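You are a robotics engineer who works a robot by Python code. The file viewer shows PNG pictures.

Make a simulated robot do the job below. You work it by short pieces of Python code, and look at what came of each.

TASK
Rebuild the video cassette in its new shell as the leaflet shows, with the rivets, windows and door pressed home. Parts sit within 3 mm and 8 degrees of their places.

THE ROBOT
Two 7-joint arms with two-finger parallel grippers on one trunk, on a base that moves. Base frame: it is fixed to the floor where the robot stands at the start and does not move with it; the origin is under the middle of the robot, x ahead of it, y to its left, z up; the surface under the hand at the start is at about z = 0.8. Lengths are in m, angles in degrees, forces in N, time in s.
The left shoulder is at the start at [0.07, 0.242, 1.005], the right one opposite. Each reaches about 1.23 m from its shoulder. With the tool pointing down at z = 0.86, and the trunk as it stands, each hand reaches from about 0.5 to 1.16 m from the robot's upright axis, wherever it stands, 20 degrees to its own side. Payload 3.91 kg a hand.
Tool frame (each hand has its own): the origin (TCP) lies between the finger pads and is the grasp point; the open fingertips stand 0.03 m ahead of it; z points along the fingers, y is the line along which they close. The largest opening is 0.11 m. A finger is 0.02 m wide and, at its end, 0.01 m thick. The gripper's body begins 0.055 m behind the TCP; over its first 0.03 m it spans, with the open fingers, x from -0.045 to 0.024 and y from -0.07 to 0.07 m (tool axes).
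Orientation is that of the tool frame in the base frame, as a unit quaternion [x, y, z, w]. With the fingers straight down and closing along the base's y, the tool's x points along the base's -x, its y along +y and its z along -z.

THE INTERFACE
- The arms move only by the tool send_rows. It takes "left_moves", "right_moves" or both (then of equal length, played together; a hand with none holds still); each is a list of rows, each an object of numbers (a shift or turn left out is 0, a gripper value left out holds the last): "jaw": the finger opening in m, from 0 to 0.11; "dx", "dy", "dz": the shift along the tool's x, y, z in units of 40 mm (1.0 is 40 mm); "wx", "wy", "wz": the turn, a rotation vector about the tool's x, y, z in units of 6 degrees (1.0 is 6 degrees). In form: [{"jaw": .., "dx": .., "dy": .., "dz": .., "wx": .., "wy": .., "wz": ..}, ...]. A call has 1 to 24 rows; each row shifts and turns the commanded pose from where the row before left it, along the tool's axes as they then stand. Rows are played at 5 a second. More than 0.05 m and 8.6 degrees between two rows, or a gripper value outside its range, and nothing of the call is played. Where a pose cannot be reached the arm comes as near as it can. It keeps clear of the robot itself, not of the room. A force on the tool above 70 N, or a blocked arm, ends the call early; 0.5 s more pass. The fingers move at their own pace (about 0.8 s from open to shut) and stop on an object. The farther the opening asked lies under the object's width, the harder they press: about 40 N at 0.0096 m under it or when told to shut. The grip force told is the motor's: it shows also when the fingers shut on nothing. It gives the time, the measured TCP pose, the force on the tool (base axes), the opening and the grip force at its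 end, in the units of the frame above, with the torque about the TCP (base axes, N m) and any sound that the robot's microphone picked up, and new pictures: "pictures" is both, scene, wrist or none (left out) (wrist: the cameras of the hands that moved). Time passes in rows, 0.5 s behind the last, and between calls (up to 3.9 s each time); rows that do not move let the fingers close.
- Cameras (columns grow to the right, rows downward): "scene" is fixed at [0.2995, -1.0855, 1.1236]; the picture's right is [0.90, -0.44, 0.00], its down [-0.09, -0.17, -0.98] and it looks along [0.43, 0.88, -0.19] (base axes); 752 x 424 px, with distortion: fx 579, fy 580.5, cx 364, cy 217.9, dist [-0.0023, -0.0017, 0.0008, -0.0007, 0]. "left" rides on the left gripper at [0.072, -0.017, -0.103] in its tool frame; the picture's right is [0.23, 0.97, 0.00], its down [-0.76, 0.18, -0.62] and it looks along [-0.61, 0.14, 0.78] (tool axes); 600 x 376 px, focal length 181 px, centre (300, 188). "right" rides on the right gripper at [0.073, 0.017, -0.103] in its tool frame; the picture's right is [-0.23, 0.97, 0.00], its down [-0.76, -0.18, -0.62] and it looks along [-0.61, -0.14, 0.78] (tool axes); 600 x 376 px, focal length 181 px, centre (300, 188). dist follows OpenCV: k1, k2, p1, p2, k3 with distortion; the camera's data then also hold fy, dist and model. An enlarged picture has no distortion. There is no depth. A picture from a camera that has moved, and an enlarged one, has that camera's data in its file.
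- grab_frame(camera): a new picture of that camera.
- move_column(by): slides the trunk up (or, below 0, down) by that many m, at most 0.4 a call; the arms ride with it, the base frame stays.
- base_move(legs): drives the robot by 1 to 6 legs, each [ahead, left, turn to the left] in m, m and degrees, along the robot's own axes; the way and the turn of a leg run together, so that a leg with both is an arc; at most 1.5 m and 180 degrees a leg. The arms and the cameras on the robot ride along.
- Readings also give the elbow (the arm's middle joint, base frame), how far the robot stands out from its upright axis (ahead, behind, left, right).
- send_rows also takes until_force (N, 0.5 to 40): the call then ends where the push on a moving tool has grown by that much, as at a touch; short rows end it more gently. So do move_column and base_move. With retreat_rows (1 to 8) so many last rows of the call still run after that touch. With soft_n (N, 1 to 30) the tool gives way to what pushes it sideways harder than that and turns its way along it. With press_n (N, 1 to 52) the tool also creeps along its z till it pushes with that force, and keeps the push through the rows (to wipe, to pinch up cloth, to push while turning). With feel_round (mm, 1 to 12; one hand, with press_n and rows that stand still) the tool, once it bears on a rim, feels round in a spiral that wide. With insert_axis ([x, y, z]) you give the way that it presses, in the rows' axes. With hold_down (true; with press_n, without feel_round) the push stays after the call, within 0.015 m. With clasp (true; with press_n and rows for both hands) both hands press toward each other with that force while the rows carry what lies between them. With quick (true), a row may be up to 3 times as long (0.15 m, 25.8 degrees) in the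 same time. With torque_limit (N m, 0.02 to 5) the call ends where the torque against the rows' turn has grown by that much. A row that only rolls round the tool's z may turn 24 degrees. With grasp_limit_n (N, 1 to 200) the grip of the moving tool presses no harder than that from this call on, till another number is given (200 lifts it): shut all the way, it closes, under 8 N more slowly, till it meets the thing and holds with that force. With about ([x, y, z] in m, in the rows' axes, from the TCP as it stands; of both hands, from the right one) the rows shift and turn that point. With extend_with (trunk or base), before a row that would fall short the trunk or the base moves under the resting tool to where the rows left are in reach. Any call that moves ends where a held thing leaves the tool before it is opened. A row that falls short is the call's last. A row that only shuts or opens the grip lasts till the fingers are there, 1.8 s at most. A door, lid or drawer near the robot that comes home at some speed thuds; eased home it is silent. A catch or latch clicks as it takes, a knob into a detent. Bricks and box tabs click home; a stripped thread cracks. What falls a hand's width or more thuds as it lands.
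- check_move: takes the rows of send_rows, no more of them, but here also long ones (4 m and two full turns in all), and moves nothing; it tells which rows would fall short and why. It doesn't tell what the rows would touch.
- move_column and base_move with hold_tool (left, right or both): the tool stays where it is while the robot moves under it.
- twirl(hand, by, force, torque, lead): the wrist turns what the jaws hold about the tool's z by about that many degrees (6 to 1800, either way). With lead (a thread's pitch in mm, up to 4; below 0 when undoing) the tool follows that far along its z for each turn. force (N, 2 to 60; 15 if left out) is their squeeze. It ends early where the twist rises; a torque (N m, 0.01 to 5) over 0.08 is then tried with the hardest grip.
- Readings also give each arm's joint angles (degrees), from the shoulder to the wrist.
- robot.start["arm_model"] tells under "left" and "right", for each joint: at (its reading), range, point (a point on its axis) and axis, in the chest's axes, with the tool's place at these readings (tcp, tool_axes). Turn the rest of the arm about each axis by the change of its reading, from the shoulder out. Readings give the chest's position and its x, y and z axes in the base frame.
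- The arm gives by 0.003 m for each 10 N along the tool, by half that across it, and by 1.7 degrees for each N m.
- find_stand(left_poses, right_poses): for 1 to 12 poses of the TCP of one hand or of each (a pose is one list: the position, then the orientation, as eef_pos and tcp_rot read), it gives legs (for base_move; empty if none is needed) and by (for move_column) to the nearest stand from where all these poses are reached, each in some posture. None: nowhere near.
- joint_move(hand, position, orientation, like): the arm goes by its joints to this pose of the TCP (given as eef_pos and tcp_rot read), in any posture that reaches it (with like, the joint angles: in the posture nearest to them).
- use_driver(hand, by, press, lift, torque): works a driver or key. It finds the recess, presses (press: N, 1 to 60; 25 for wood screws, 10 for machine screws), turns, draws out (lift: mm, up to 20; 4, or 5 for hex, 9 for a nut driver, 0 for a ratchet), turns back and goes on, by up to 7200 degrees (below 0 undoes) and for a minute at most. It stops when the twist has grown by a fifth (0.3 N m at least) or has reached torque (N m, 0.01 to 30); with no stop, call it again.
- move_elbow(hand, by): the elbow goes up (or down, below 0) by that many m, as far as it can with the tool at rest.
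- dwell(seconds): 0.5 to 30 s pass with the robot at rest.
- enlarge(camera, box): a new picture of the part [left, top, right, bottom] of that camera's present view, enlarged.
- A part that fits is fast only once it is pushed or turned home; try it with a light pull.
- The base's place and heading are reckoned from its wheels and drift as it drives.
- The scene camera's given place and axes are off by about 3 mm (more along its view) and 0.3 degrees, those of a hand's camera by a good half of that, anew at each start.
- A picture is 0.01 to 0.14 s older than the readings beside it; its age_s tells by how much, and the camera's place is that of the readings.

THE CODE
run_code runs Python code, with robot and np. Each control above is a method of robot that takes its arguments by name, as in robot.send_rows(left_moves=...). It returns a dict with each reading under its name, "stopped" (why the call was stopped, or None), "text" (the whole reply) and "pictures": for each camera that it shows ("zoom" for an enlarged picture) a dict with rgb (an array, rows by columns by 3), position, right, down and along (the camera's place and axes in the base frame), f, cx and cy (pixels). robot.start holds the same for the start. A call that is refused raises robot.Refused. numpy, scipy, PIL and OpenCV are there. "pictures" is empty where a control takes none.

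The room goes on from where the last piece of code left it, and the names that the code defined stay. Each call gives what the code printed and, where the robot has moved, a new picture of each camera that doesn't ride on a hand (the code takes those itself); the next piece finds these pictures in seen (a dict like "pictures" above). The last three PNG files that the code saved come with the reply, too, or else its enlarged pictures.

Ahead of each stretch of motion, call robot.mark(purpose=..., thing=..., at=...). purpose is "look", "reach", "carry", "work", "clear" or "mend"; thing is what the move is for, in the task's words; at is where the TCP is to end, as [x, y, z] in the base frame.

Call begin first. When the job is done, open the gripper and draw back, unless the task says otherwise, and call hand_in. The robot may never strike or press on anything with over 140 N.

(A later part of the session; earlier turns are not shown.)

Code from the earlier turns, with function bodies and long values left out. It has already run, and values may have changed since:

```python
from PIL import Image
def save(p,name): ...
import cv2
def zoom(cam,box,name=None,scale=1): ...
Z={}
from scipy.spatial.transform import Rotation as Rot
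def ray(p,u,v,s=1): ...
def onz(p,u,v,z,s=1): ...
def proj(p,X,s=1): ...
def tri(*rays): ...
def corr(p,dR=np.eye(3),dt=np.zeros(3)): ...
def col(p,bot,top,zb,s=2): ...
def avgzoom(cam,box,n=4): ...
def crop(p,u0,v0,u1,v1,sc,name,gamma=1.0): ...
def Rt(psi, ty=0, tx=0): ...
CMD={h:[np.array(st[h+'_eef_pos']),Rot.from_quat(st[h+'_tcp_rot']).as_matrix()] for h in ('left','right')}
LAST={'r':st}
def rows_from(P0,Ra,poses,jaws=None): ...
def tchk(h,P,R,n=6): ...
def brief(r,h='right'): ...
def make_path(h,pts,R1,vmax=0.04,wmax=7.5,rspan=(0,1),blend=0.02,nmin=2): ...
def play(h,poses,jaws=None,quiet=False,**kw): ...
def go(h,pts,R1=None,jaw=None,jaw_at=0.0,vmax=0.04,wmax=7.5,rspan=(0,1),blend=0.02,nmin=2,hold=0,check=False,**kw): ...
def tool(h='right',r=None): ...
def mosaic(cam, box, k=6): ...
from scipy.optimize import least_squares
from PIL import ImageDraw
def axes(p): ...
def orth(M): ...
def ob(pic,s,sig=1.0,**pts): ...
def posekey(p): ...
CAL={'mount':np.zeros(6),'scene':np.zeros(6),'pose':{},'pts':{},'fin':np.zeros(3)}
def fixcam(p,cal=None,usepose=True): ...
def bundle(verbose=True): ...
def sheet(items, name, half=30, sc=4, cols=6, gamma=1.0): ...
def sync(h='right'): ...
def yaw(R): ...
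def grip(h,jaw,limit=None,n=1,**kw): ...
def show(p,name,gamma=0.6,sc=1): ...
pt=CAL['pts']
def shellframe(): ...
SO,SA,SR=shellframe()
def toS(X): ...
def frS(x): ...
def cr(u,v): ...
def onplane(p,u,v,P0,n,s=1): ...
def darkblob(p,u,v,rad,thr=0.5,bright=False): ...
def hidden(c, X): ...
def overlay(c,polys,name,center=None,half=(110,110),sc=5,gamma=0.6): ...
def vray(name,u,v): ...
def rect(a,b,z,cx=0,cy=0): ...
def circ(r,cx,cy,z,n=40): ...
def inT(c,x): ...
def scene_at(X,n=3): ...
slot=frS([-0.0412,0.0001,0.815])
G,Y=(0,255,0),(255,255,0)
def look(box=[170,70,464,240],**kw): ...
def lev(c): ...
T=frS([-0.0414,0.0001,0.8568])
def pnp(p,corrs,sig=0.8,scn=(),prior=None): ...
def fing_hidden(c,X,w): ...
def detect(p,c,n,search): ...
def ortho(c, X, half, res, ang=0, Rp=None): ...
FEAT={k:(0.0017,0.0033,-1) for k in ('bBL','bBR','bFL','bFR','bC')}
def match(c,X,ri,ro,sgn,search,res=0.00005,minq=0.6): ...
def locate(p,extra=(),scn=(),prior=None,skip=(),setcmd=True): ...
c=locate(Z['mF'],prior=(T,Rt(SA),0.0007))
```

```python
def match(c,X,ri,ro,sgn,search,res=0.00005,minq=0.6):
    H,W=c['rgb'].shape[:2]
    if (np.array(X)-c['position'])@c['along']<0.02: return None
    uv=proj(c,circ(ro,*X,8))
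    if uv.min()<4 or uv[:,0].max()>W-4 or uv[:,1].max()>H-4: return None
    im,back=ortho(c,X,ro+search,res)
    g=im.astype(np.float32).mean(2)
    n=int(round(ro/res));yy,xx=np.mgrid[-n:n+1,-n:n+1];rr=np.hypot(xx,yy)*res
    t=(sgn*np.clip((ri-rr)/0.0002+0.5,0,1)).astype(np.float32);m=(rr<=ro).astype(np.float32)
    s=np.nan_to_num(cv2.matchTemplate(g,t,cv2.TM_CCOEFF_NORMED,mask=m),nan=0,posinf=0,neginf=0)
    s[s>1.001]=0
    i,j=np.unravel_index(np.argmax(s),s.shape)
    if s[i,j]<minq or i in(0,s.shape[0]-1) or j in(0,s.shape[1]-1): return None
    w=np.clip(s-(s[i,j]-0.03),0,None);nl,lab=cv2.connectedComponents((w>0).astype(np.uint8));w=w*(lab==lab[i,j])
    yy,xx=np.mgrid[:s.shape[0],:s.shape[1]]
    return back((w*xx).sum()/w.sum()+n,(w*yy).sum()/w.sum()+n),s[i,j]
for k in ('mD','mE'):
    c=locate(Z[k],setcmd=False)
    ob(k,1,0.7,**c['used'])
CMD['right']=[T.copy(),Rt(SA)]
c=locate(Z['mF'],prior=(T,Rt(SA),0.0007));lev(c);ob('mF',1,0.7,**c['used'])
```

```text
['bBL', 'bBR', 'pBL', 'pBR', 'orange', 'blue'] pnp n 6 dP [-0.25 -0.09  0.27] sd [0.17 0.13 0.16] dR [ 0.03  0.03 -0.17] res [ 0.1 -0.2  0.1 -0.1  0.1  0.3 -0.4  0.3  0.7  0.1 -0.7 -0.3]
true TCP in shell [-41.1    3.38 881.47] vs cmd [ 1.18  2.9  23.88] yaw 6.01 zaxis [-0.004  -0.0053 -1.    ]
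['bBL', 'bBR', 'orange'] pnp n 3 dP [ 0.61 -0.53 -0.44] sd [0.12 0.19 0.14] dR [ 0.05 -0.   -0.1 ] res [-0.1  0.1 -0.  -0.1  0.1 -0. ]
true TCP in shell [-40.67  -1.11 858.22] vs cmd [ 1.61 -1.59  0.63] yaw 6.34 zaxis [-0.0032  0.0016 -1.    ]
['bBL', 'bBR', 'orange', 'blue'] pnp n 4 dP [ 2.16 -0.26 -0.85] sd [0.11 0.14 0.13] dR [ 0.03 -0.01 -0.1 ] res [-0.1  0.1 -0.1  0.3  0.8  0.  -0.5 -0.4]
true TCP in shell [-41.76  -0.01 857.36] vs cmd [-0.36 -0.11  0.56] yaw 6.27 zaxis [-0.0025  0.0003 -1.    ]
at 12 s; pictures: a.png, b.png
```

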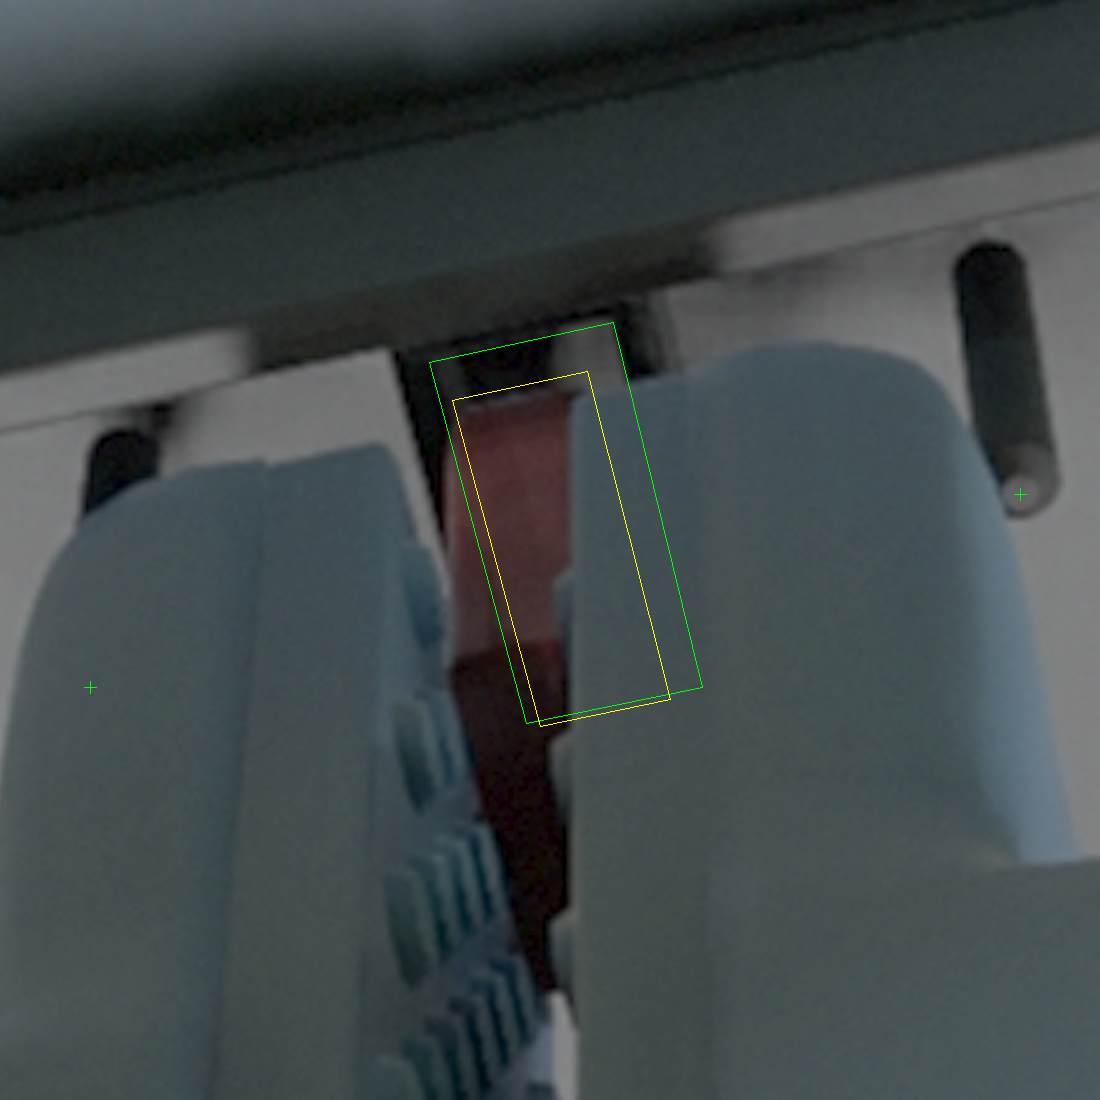

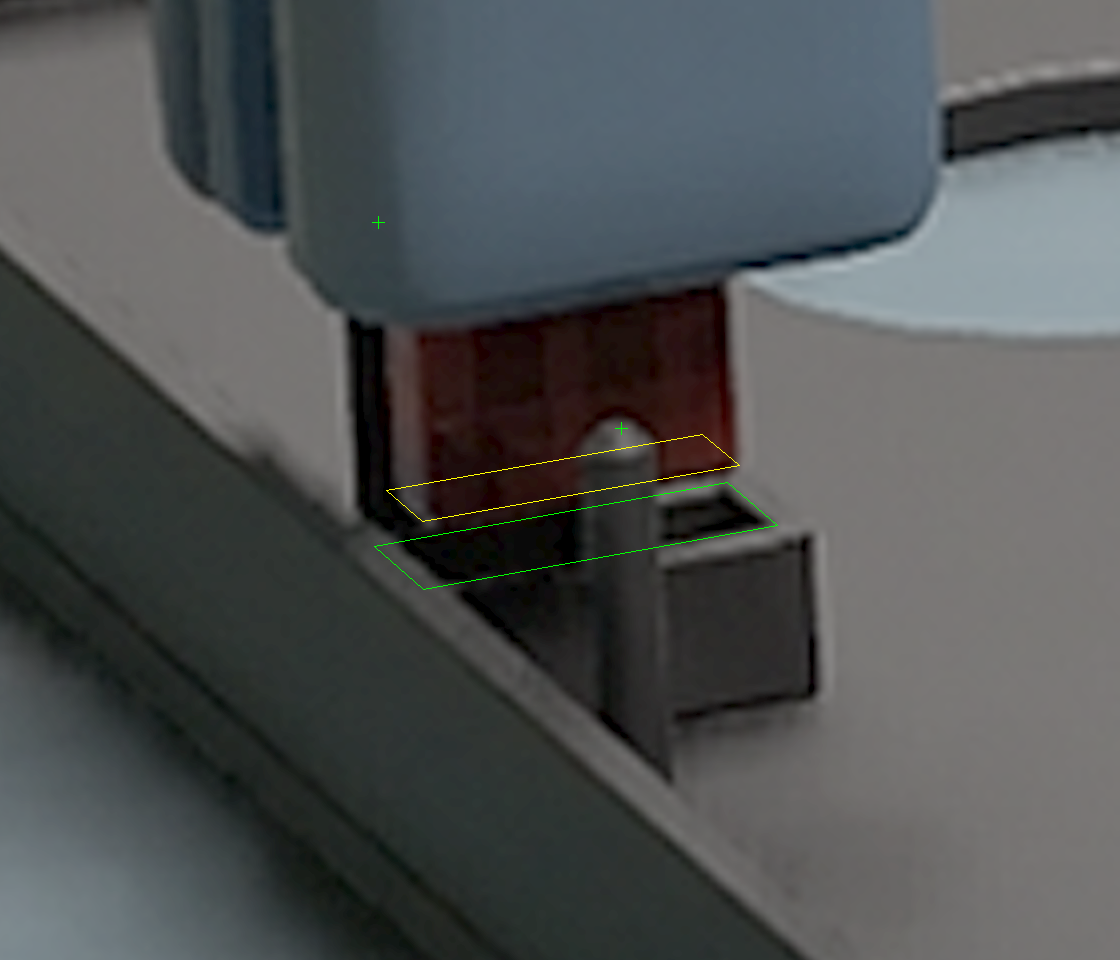

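```python
T=frS([-0.0414,0.0001,0.8533])
r=go('right',[T],None,vmax=0.002,hold=1,until_force=3)
if not r['stopped']:
    c=look([130,70,520,240],prior=(T,CMD['right'][1],0.0007));lev(c)
```

```text
t 13.7 stopped stopped in row 4 (right hand): the force on the tool changed by as much as was asked; the commanded pose now lies on the row's line, as far along as the tool got pos [ 0.4727 -0.144   0.8577] err mm [0. 0. 0.] rot err [-0.02 -0.03  0.27] F [0.7, 0.6, -0.3] w 0.0037 gf 17.3
   joints [103.6, 51.2, -97.1, 142.3, -82.5, 85.5, -96.1] elbow [0.427, -0.6423, 1.0874] chest [0.01, -0.0021, 1.0027]
   >> right joints allow a turn about the tool's z of [270.0, -70.0]
   >> right joints allow a turn about the tool's z of [270.0, -70.0]
at 14 s; pictures: scene
```

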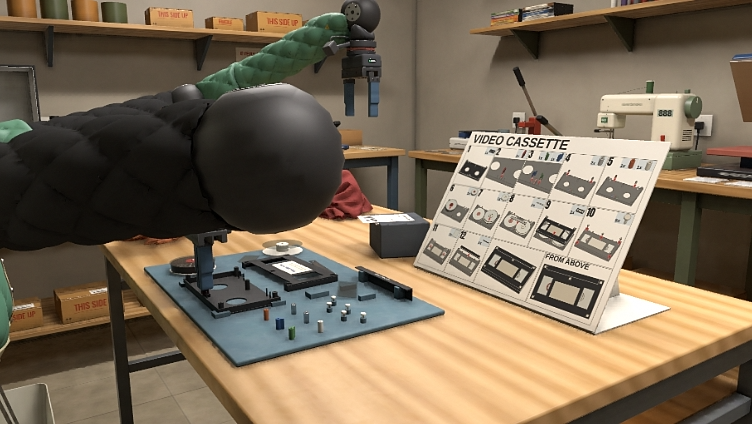

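```python
c=look([130,70,520,240]);lev(c)
print(LAST['r']['text'])
```

```text
['bBL', 'bBR', 'orange', 'blue'] pnp n 4 dP [ 0.26 -0.31 -0.52] sd [0.13 0.15 0.14] dR [-0.08 -0.16 -0.23] res [-0.2  0.3 -0.  -1.3  0.5  0.7 -0.2  0.2]
true TCP in shell [-41.38   0.09 855.71] vs cmd [ 0.38  0.96 -1.99] yaw 6.19 zaxis [-0.0022 -0.0004 -1.    ]
time: 13.7
left_eef_pos: [0.8883, 0.119, 1.124]
left_tcp_rot: [0.0, 1.0, 0.002, 0.0]
left_ft_force: [-0.3, 0.8, -0.3]
left_wrist_torque: [-0.02, 0.01, 0.02]
left_grip_width: 0.11
left_gripper_force: 0.0
left_joint angles: [102.2, 26.1, -73.7, 74.1, -85.3, 113.4, -129.5]
left_elbow: [0.5603, 0.4463, 1.1212]
right_eef_pos: [0.4727, -0.144, 0.8577]
right_tcp_rot: [-0.057, 0.998, 0.0, -0.001]
right_ft_force: [0.7, 0.6, -0.3]
right_wrist_torque: [0.04, 0.02, 0.01]
right_grip_width: 0.0037
right_gripper_force: 17.3
right_joint angles: [103.6, 51.2, -97.1, 142.3, -82.5, 85.5, -96.1]
right_elbow: [0.427, -0.6423, 1.0874]
right joints allow a turn about the tool's z of: [270.0, -70.0]
trunk travel left (down, up): [-0.449, 0.491]
robot x, y, heading: [0.0011, -0.0006, -0.2]
stands out: [0.954, 0.27, 0.542, 0.725]
chest position: [0.01, -0.0021, 1.0027]
chest axes: [[1.0, 0.0, -0.0099], [0.0, 1.0, 0.0011], [0.0099, -0.0011, 1.0]]
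stopped in row 4 (right hand): the force on the tool changed by as much as was asked; the commanded pose now lies on the row's line, as far along as the tool got
at 14 s; pictures: a.png, b.png
```

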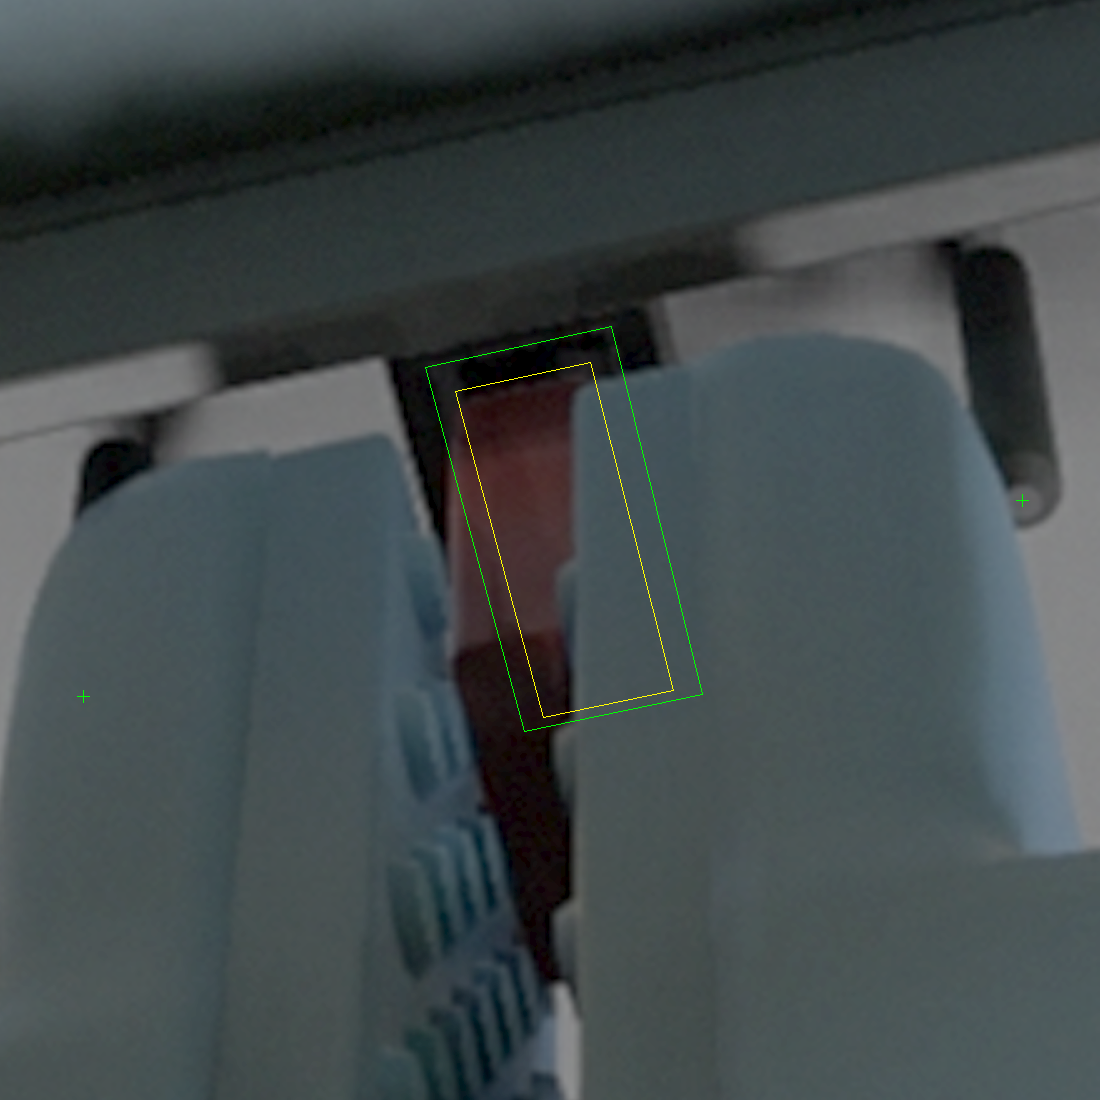

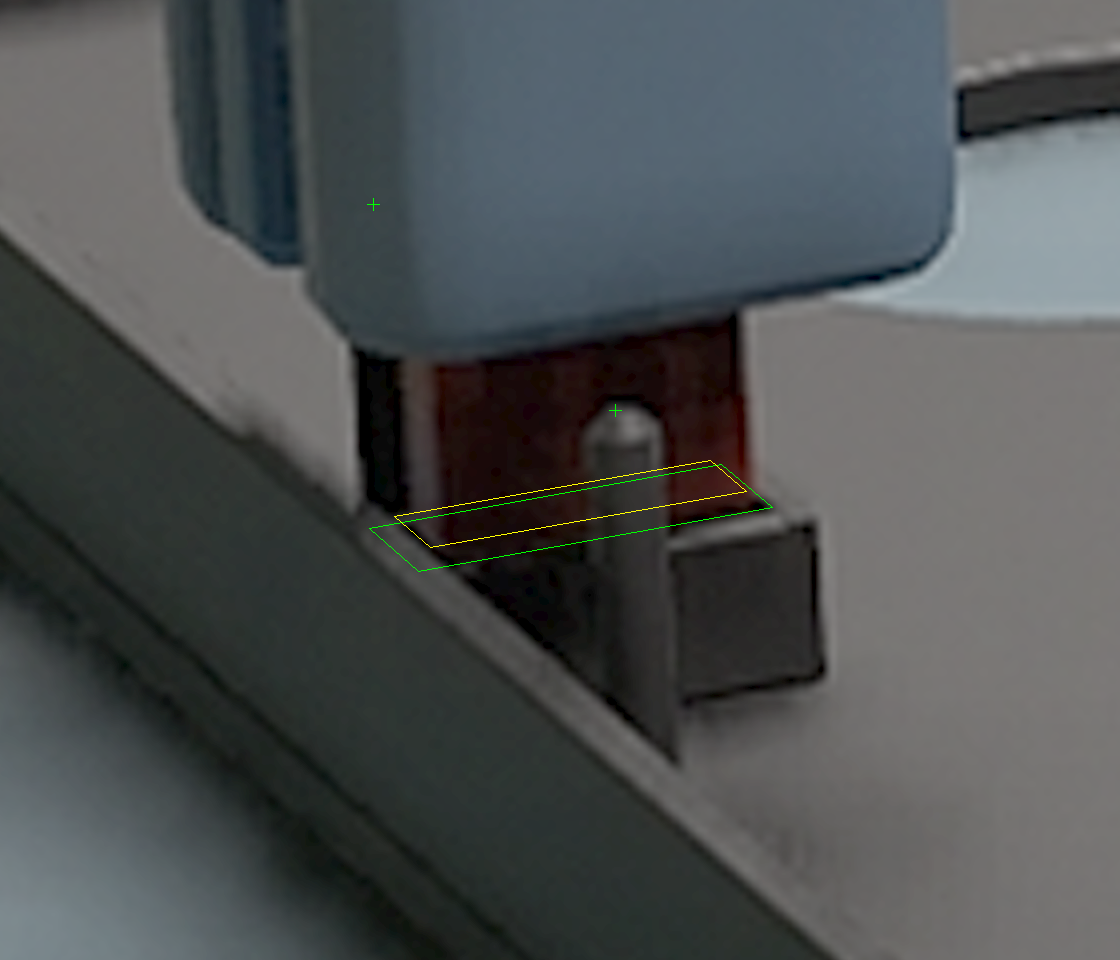

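```python
T=frS([-0.0412,0.0001,0.8536])
r=go('right',[T],None,vmax=0.001,hold=3,until_force=9)
c=look([130,70,520,240]);lev(c)
```

```text
t 15.2 stopped None pos [ 0.4729 -0.1432  0.8549] err mm [-0.2 -0.2  1.3] rot err [0.01 0.1  0.34] F [-1.0, -0.8, 0.2] w 0.0037 gf 17.4
   joints [103.5, 51.1, -97.2, 142.2, -82.6, 85.5, -96.1] elbow [0.4294, -0.6374, 1.0824] chest [0.0099, -0.0021, 1.0027]
   >> right joints allow a turn about the tool's z of [270.0, -70.0]
   >> right_mean force [-1.24, -0.3, 0.24]
   >> right joints allow a turn about the tool's z of [270.0, -70.0]
['bBL', 'bBR', 'orange', 'blue'] pnp n 4 dP [ 0.55  0.29 -0.85] sd [0.12 0.15 0.14] dR [-0.02 -0.14 -0.09] res [-0.2  0.3 -0.1 -1.2  0.9  0.8 -0.4  0. ]
true TCP in shell [-41.25   0.32 854.21] vs cmd [-0.05  0.22  0.61] yaw 6.35 zaxis [-0.0033 -0.0002 -1.    ]
at 15 s; pictures: scene, a.png, b.png
```

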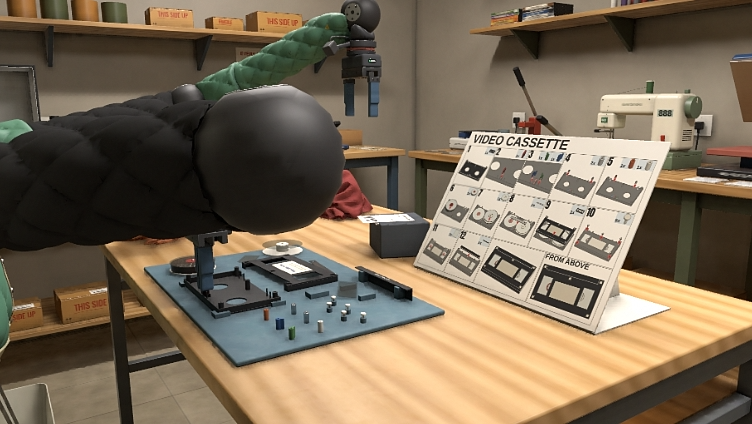

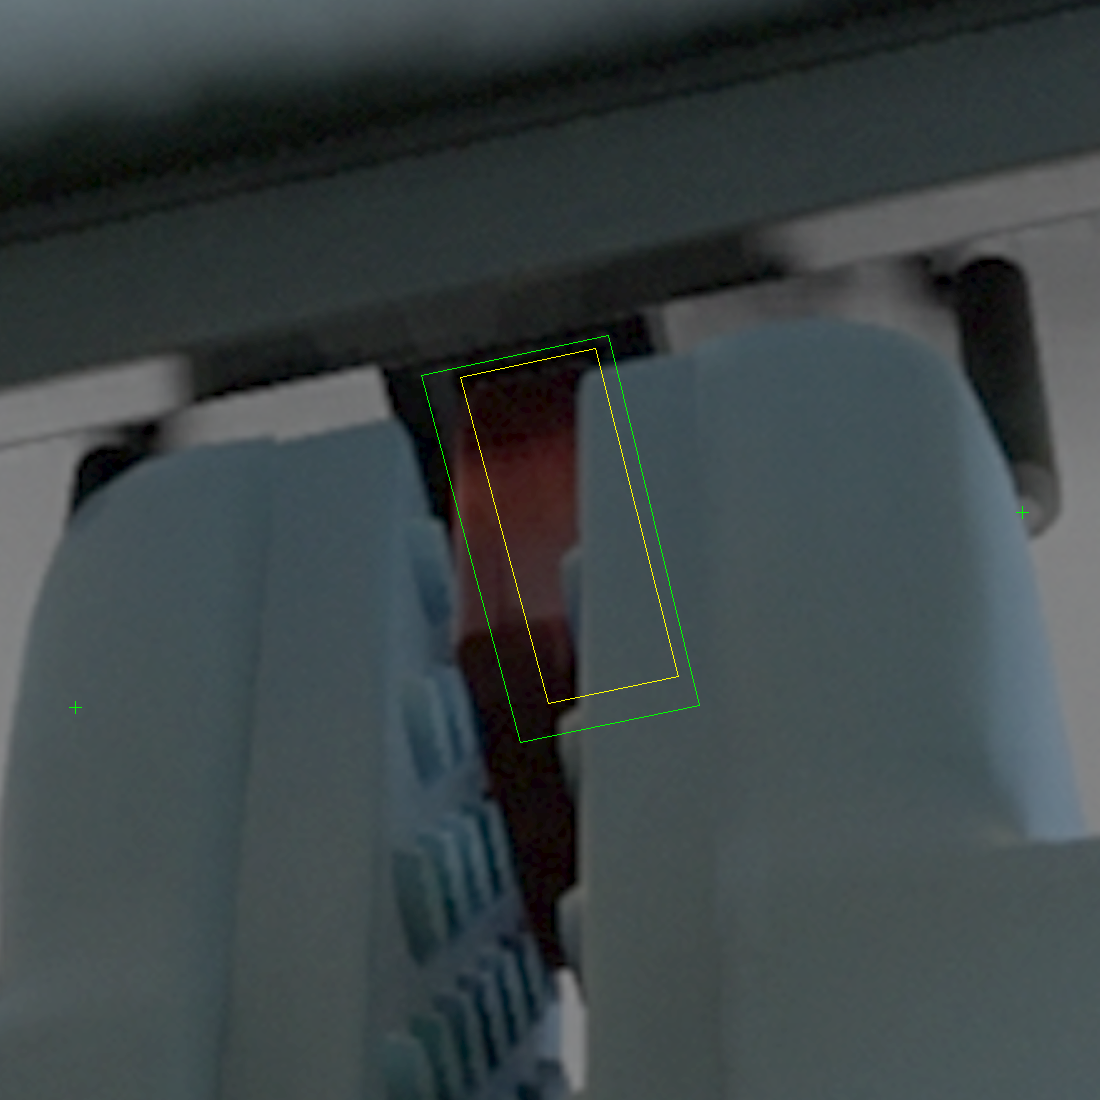

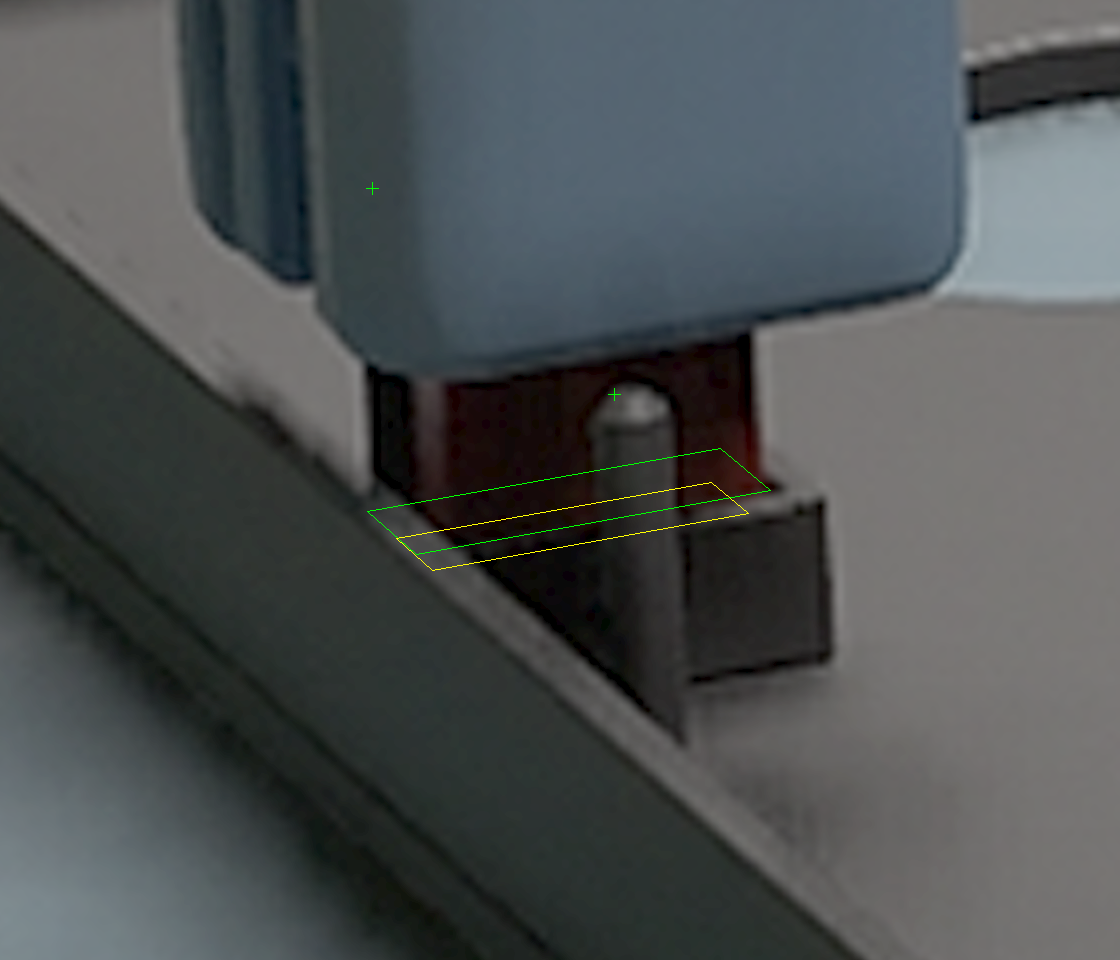

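```python
P=CMD['right'][0]+SR@np.array([-0.0003,0,-0.0006]);R=CMD['right'][1]
r=play('right',[(P,R)]*4,[None,None,0.0085,0.0085])
c=look([130,70,520,240]);lev(c)
```

```text
t 17.1 stopped None pos [ 0.4727 -0.143   0.8547] err mm [-0.1 -0.2  1.1] rot err [-0.1  -0.31  0.07] F [-2.0, 0.5, 3.2] w 0.0076 gf 0.7
   joints [103.4, 51.1, -97.1, 142.4, -82.9, 85.5, -95.9] elbow [0.4294, -0.6374, 1.0824] chest [0.01, -0.0019, 1.0027]
   >> right joints allow a turn about the tool's z of [270.0, -70.0]
   >> right_mean force [-0.34, -0.2, 1.98]
   >> right joints allow a turn about the tool's z of [270.0, -70.0]
['bBL', 'bBR', 'orange', 'blue'] pnp n 4 dP [ 0.11 -0.62 -0.42] sd [0.12 0.16 0.14] dR [-0.   -0.03  0.02] res [-0.1  0.2 -0.6 -0.7  1.7  0.6 -0.4 -0. ]
true TCP in shell [-41.21  -0.15 853.92] vs cmd [ 0.33 -0.47  0.31] yaw 6.44 zaxis [-0.0001 -0.0002 -1.    ]
at 17 s; pictures: scene, a.png, b.png
```

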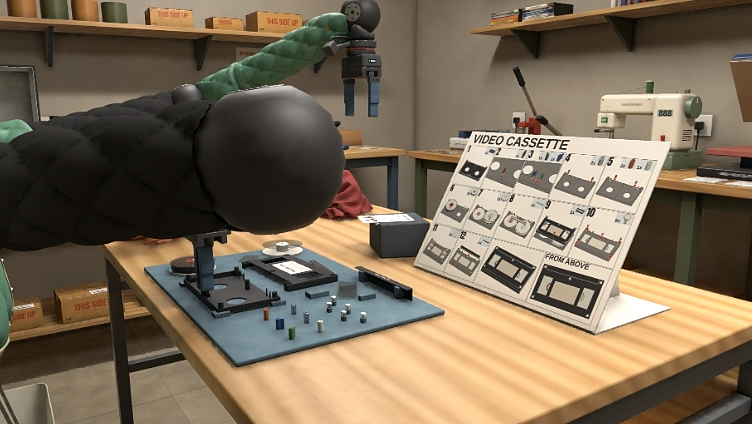

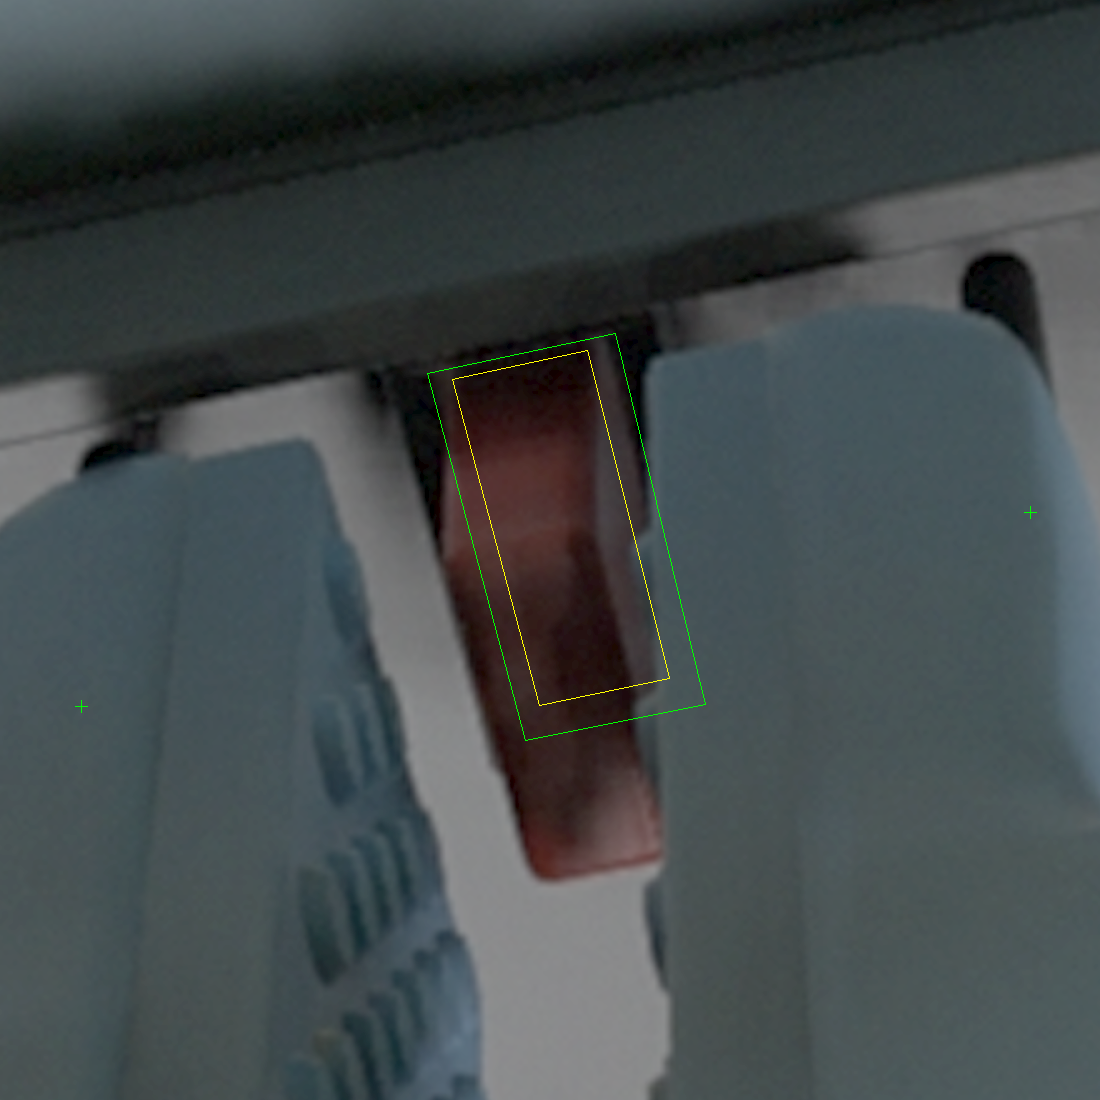

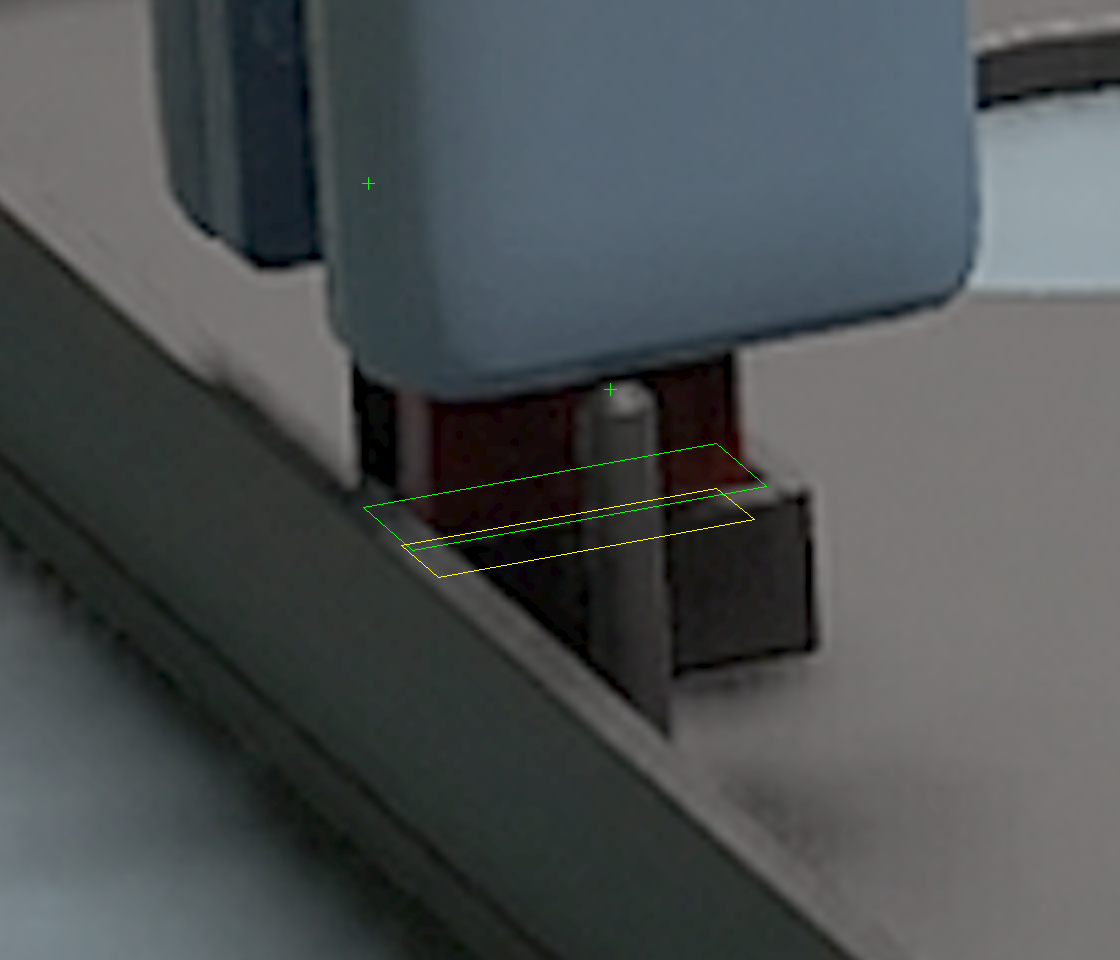

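```python
pt=CAL['pts']
P=CMD['right'][0]
robot.mark(purpose='reach',thing='green pawl',at=[0.544,-0.368,0.8464])
g=pt['green']
r=go('right',[[P[0],P[1],0.885],[g[0],g[1],0.885],[g[0],g[1],0.864]],Rt(37),jaw=0.018,jaw_at=0.12,rspan=(0.1,0.92),blend=0.022)
FEAT.update({k:(0.0014,0.0028,-1) for k in ('steel1','steel2')})
Z['mG']=mosaic('right',[200,40,560,230]);show(Z['mG'],'a.png',0.8,0.8)
c=locate(Z['mG'],prior=(CMD['right'][0],CMD['right'][1],0.0012))
cs=scene_at(frS([-0.041,0,0.818]))
overlay(cs,[(frS(rect(0.0055,0.002,0.8244,-0.0412,0.0001)),Y)],'b.png',half=(70,60),sc=8)
```

```text
t 19.4 stopped None pos [ 0.5419 -0.3698  0.8643] err mm [-2.1 -1.8  0.3] rot err [ 0.18 -0.18 -0.17] F [0.3, 0.0, 0.8] w 0.018 gf 0.0
   joints [103.1, 77.0, -96.7, 133.3, -84.2, 92.0, -160.6] elbow [0.2251, -0.7625, 1.0371] chest [0.0088, -0.003, 1.0044]
   >> right joints allow a turn about the tool's z of [330.0, -10.0]
   >> right joints allow a turn about the tool's z of [330.0, -10.0]
['bBR', 'bC', 'pBR', 'orange', 'blue', 'green'] pnp n 6 dP [ 0.54 -0.36  0.53] sd [0.18 0.11 0.26] dR [-0.04 -0.19 -0.03] res [ 0.3 -0.4  0.1  0.5 -0.5 -0.3  0.4  1.2 -0.2 -0.2 -0.3 -0.3]
true TCP in shell [   2.6  -232.64  864.32] vs cmd [-2.26 -1.35  0.32] yaw 36.79 zaxis [ 0.0027  0.0006 -1.    ]
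at 19 s; pictures: scene, a.png, b.png
```

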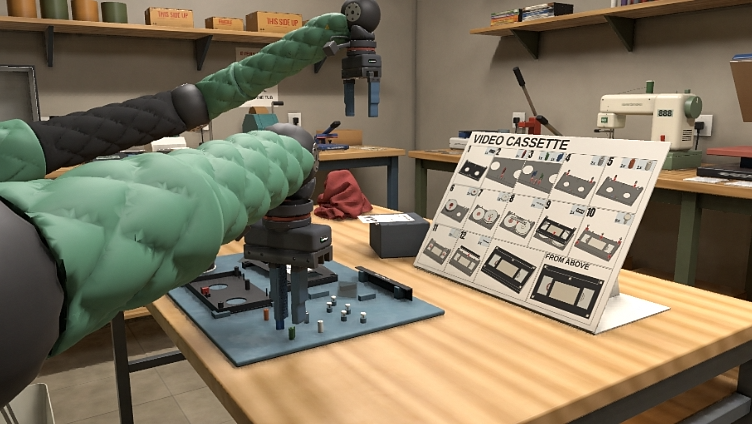

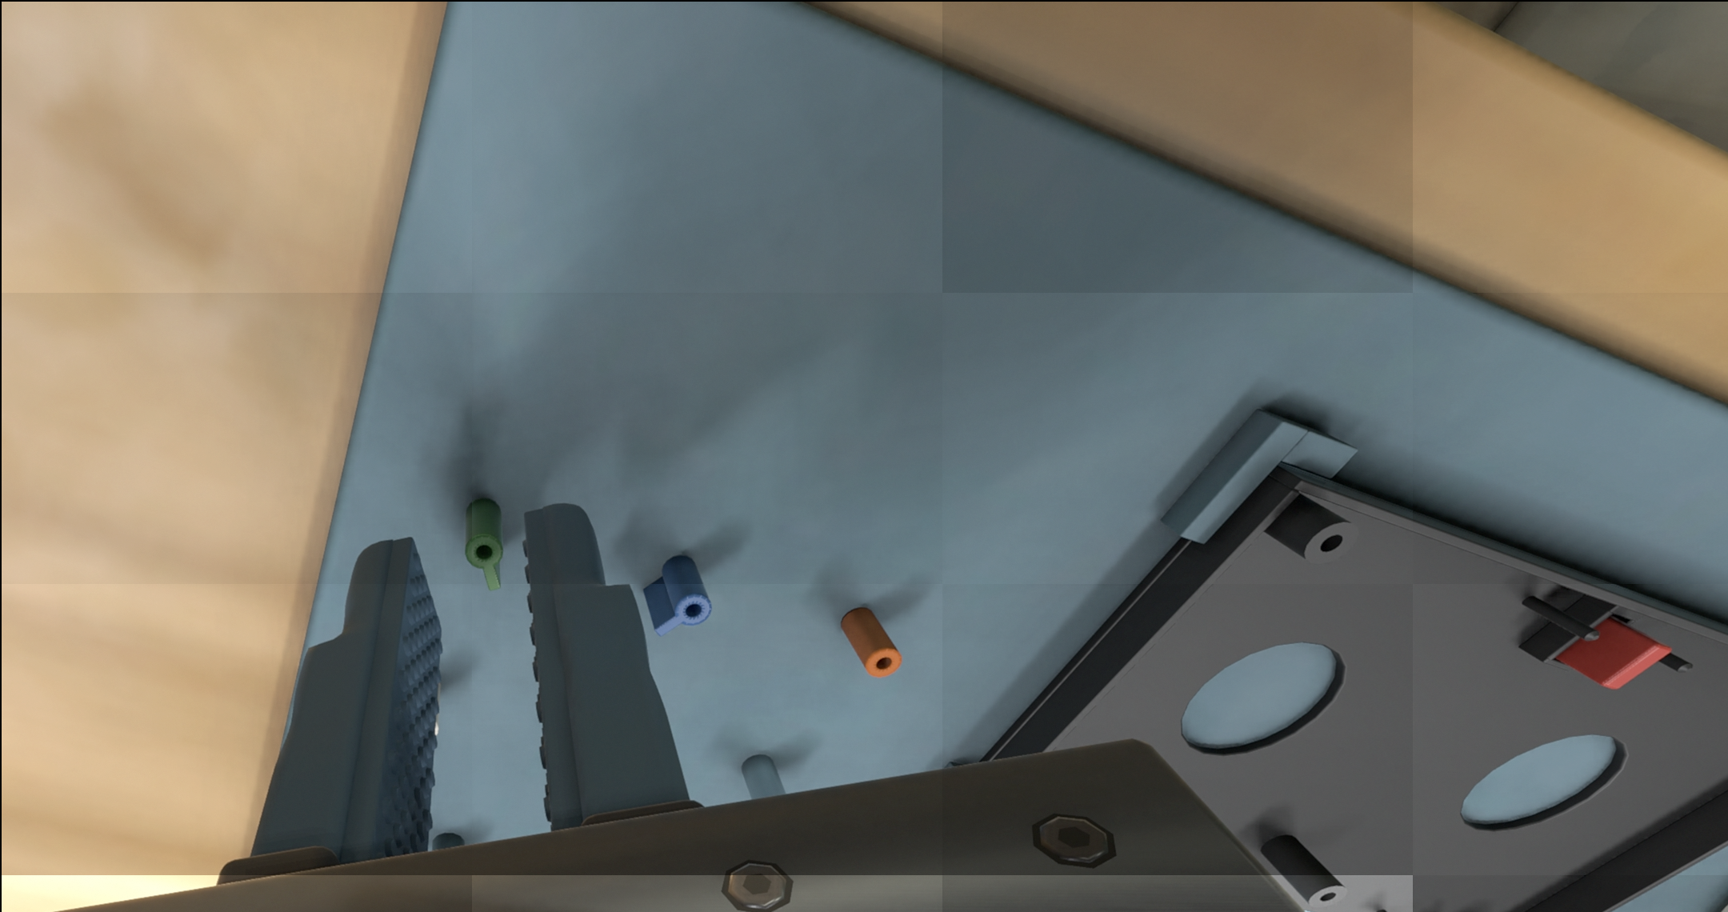

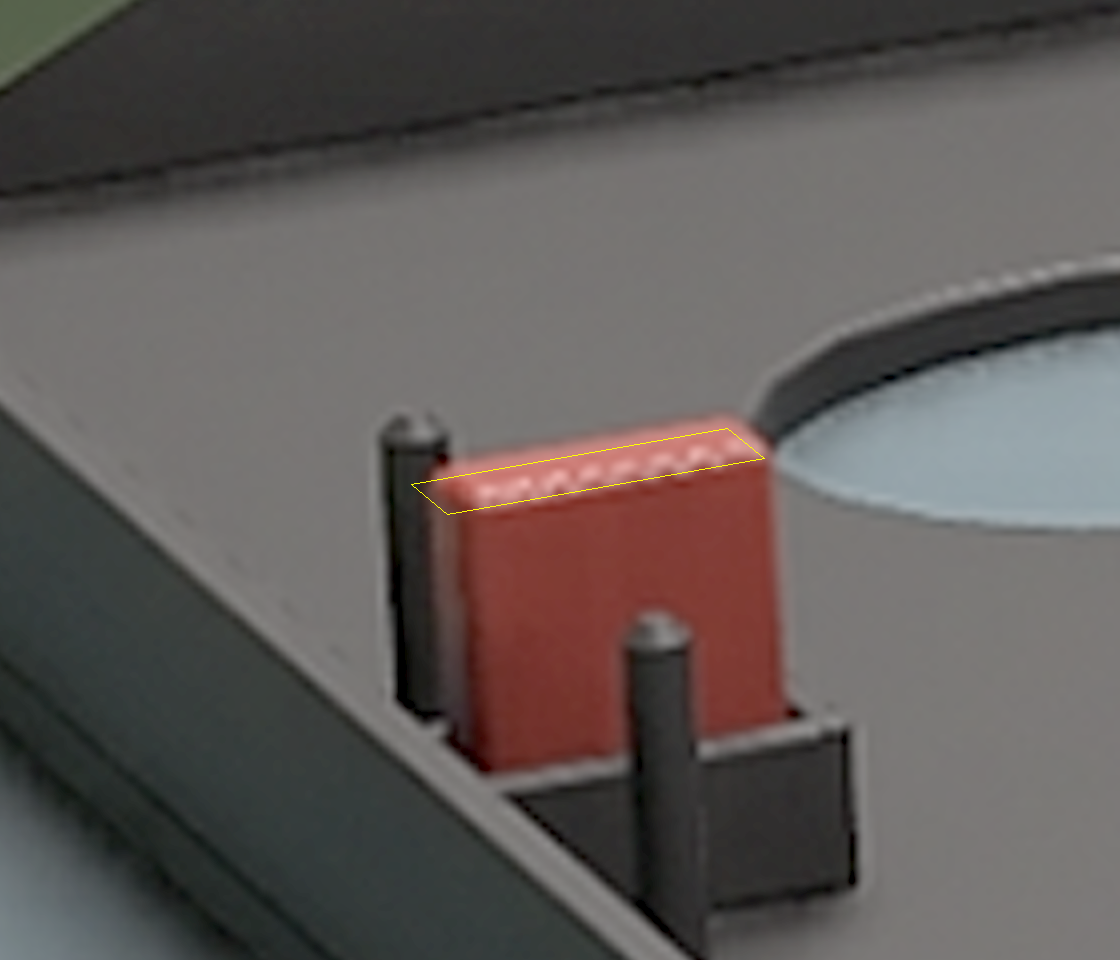

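```python
ob('mG',1,0.7,**{k:v for k,v in c['used'].items() if k in('orange','blue','green')})
ims=[]
for n in ('green','blue'):
    im,back=ortho(c,pt[n],0.012,0.00004,ang=0);im=Image.fromarray((255*(im/255.)**0.7).astype(np.uint8));d=ImageDraw.Draw(im)
    a=np.radians(37 if n=='green' else -26)
    d.line([300,300,300-280*np.sin(a),300-280*np.cos(a)],fill=(255,255,0));d.ellipse([300-87,300-87,387,387],outline=(255,255,0));d.ellipse([300-35,300-35,335,335],outline=(255,255,0))
    ims.append(np.array(im))
Image.fromarray(np.hstack(ims)).save('a.png')
```

```text
at 19 s; pictures: a.png
```

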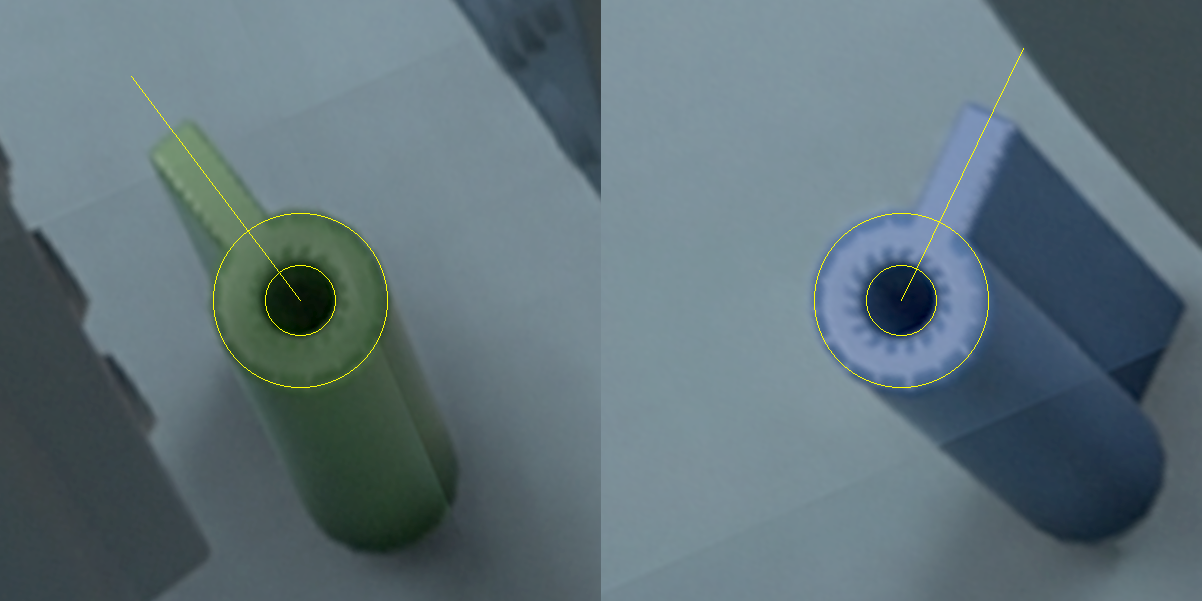

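```python
r=go('right',[[g[0],g[1],0.8468]],Rt(38),vmax=0.008,hold=1)
r=grip('right',0.0,12)
def inhand(name='a.png'):
    p=mosaic('right',[251,125,349,185]);c=fixcam(p,usepose=False)
    return c
c=inhand()
def tubepoly(c,x,y,z0,L=0.016,r=0.0035): return [(inT(c,circ(r,x,y,z0)),Y),(inT(c,circ(r,x,y,z0+L)),G),(inT(c,circ(0.0014,x,y,z0)),Y)]
overlay(c,tubepoly(c,0,0,0.0245)+[(inT(c,[[0,0,0.0245],[-0.0085,0,0.0245]]),Y)],'a.png',half=(90,110))
cs=scene_at(g);c2=dict(c,P=CMD['right'][0],R=CMD['right'][1])
overlay(cs,tubepoly(c2,0,0,0.0245),'b.png',half=(70,60),sc=8)
```

```text
t 20.6 stopped None pos [ 0.5454 -0.3673  0.8472] err mm [1.4 0.7 0.4] rot err [-0.   -0.   -0.08] F [0.5, -0.2, -0.8] w 0.018 gf 0.1
   joints [101.5, 76.5, -97.3, 133.1, -85.8, 90.9, -161.4] elbow [0.23, -0.7617, 1.0339] chest [0.0087, -0.0029, 1.0044]
   >> right joints allow a turn about the tool's z of [330.0, -10.0]
   >> right joints allow a turn about the tool's z of [330.0, -10.0]
t 22.2 stopped None pos [ 0.5453 -0.3674  0.8472] err mm [1.3 0.6 0.4] rot err [ 0.15 -0.07 -0.19] F [2.7, 0.5, 0.1] w 0.0055 gf 13.6
   joints [101.4, 76.6, -97.2, 133.2, -85.9, 90.8, -161.5] elbow [0.2283, -0.7596, 1.0321] chest [0.0089, -0.0029, 1.0044]
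   >> right joints allow a turn about the tool's z of [330.0, -10.0]
   >> right_mean force [0.49, 0.14, 0.21]
   >> right joints allow a turn about the tool's z of [330.0, -10.0]
at 22 s; pictures: scene, a.png, b.png
```

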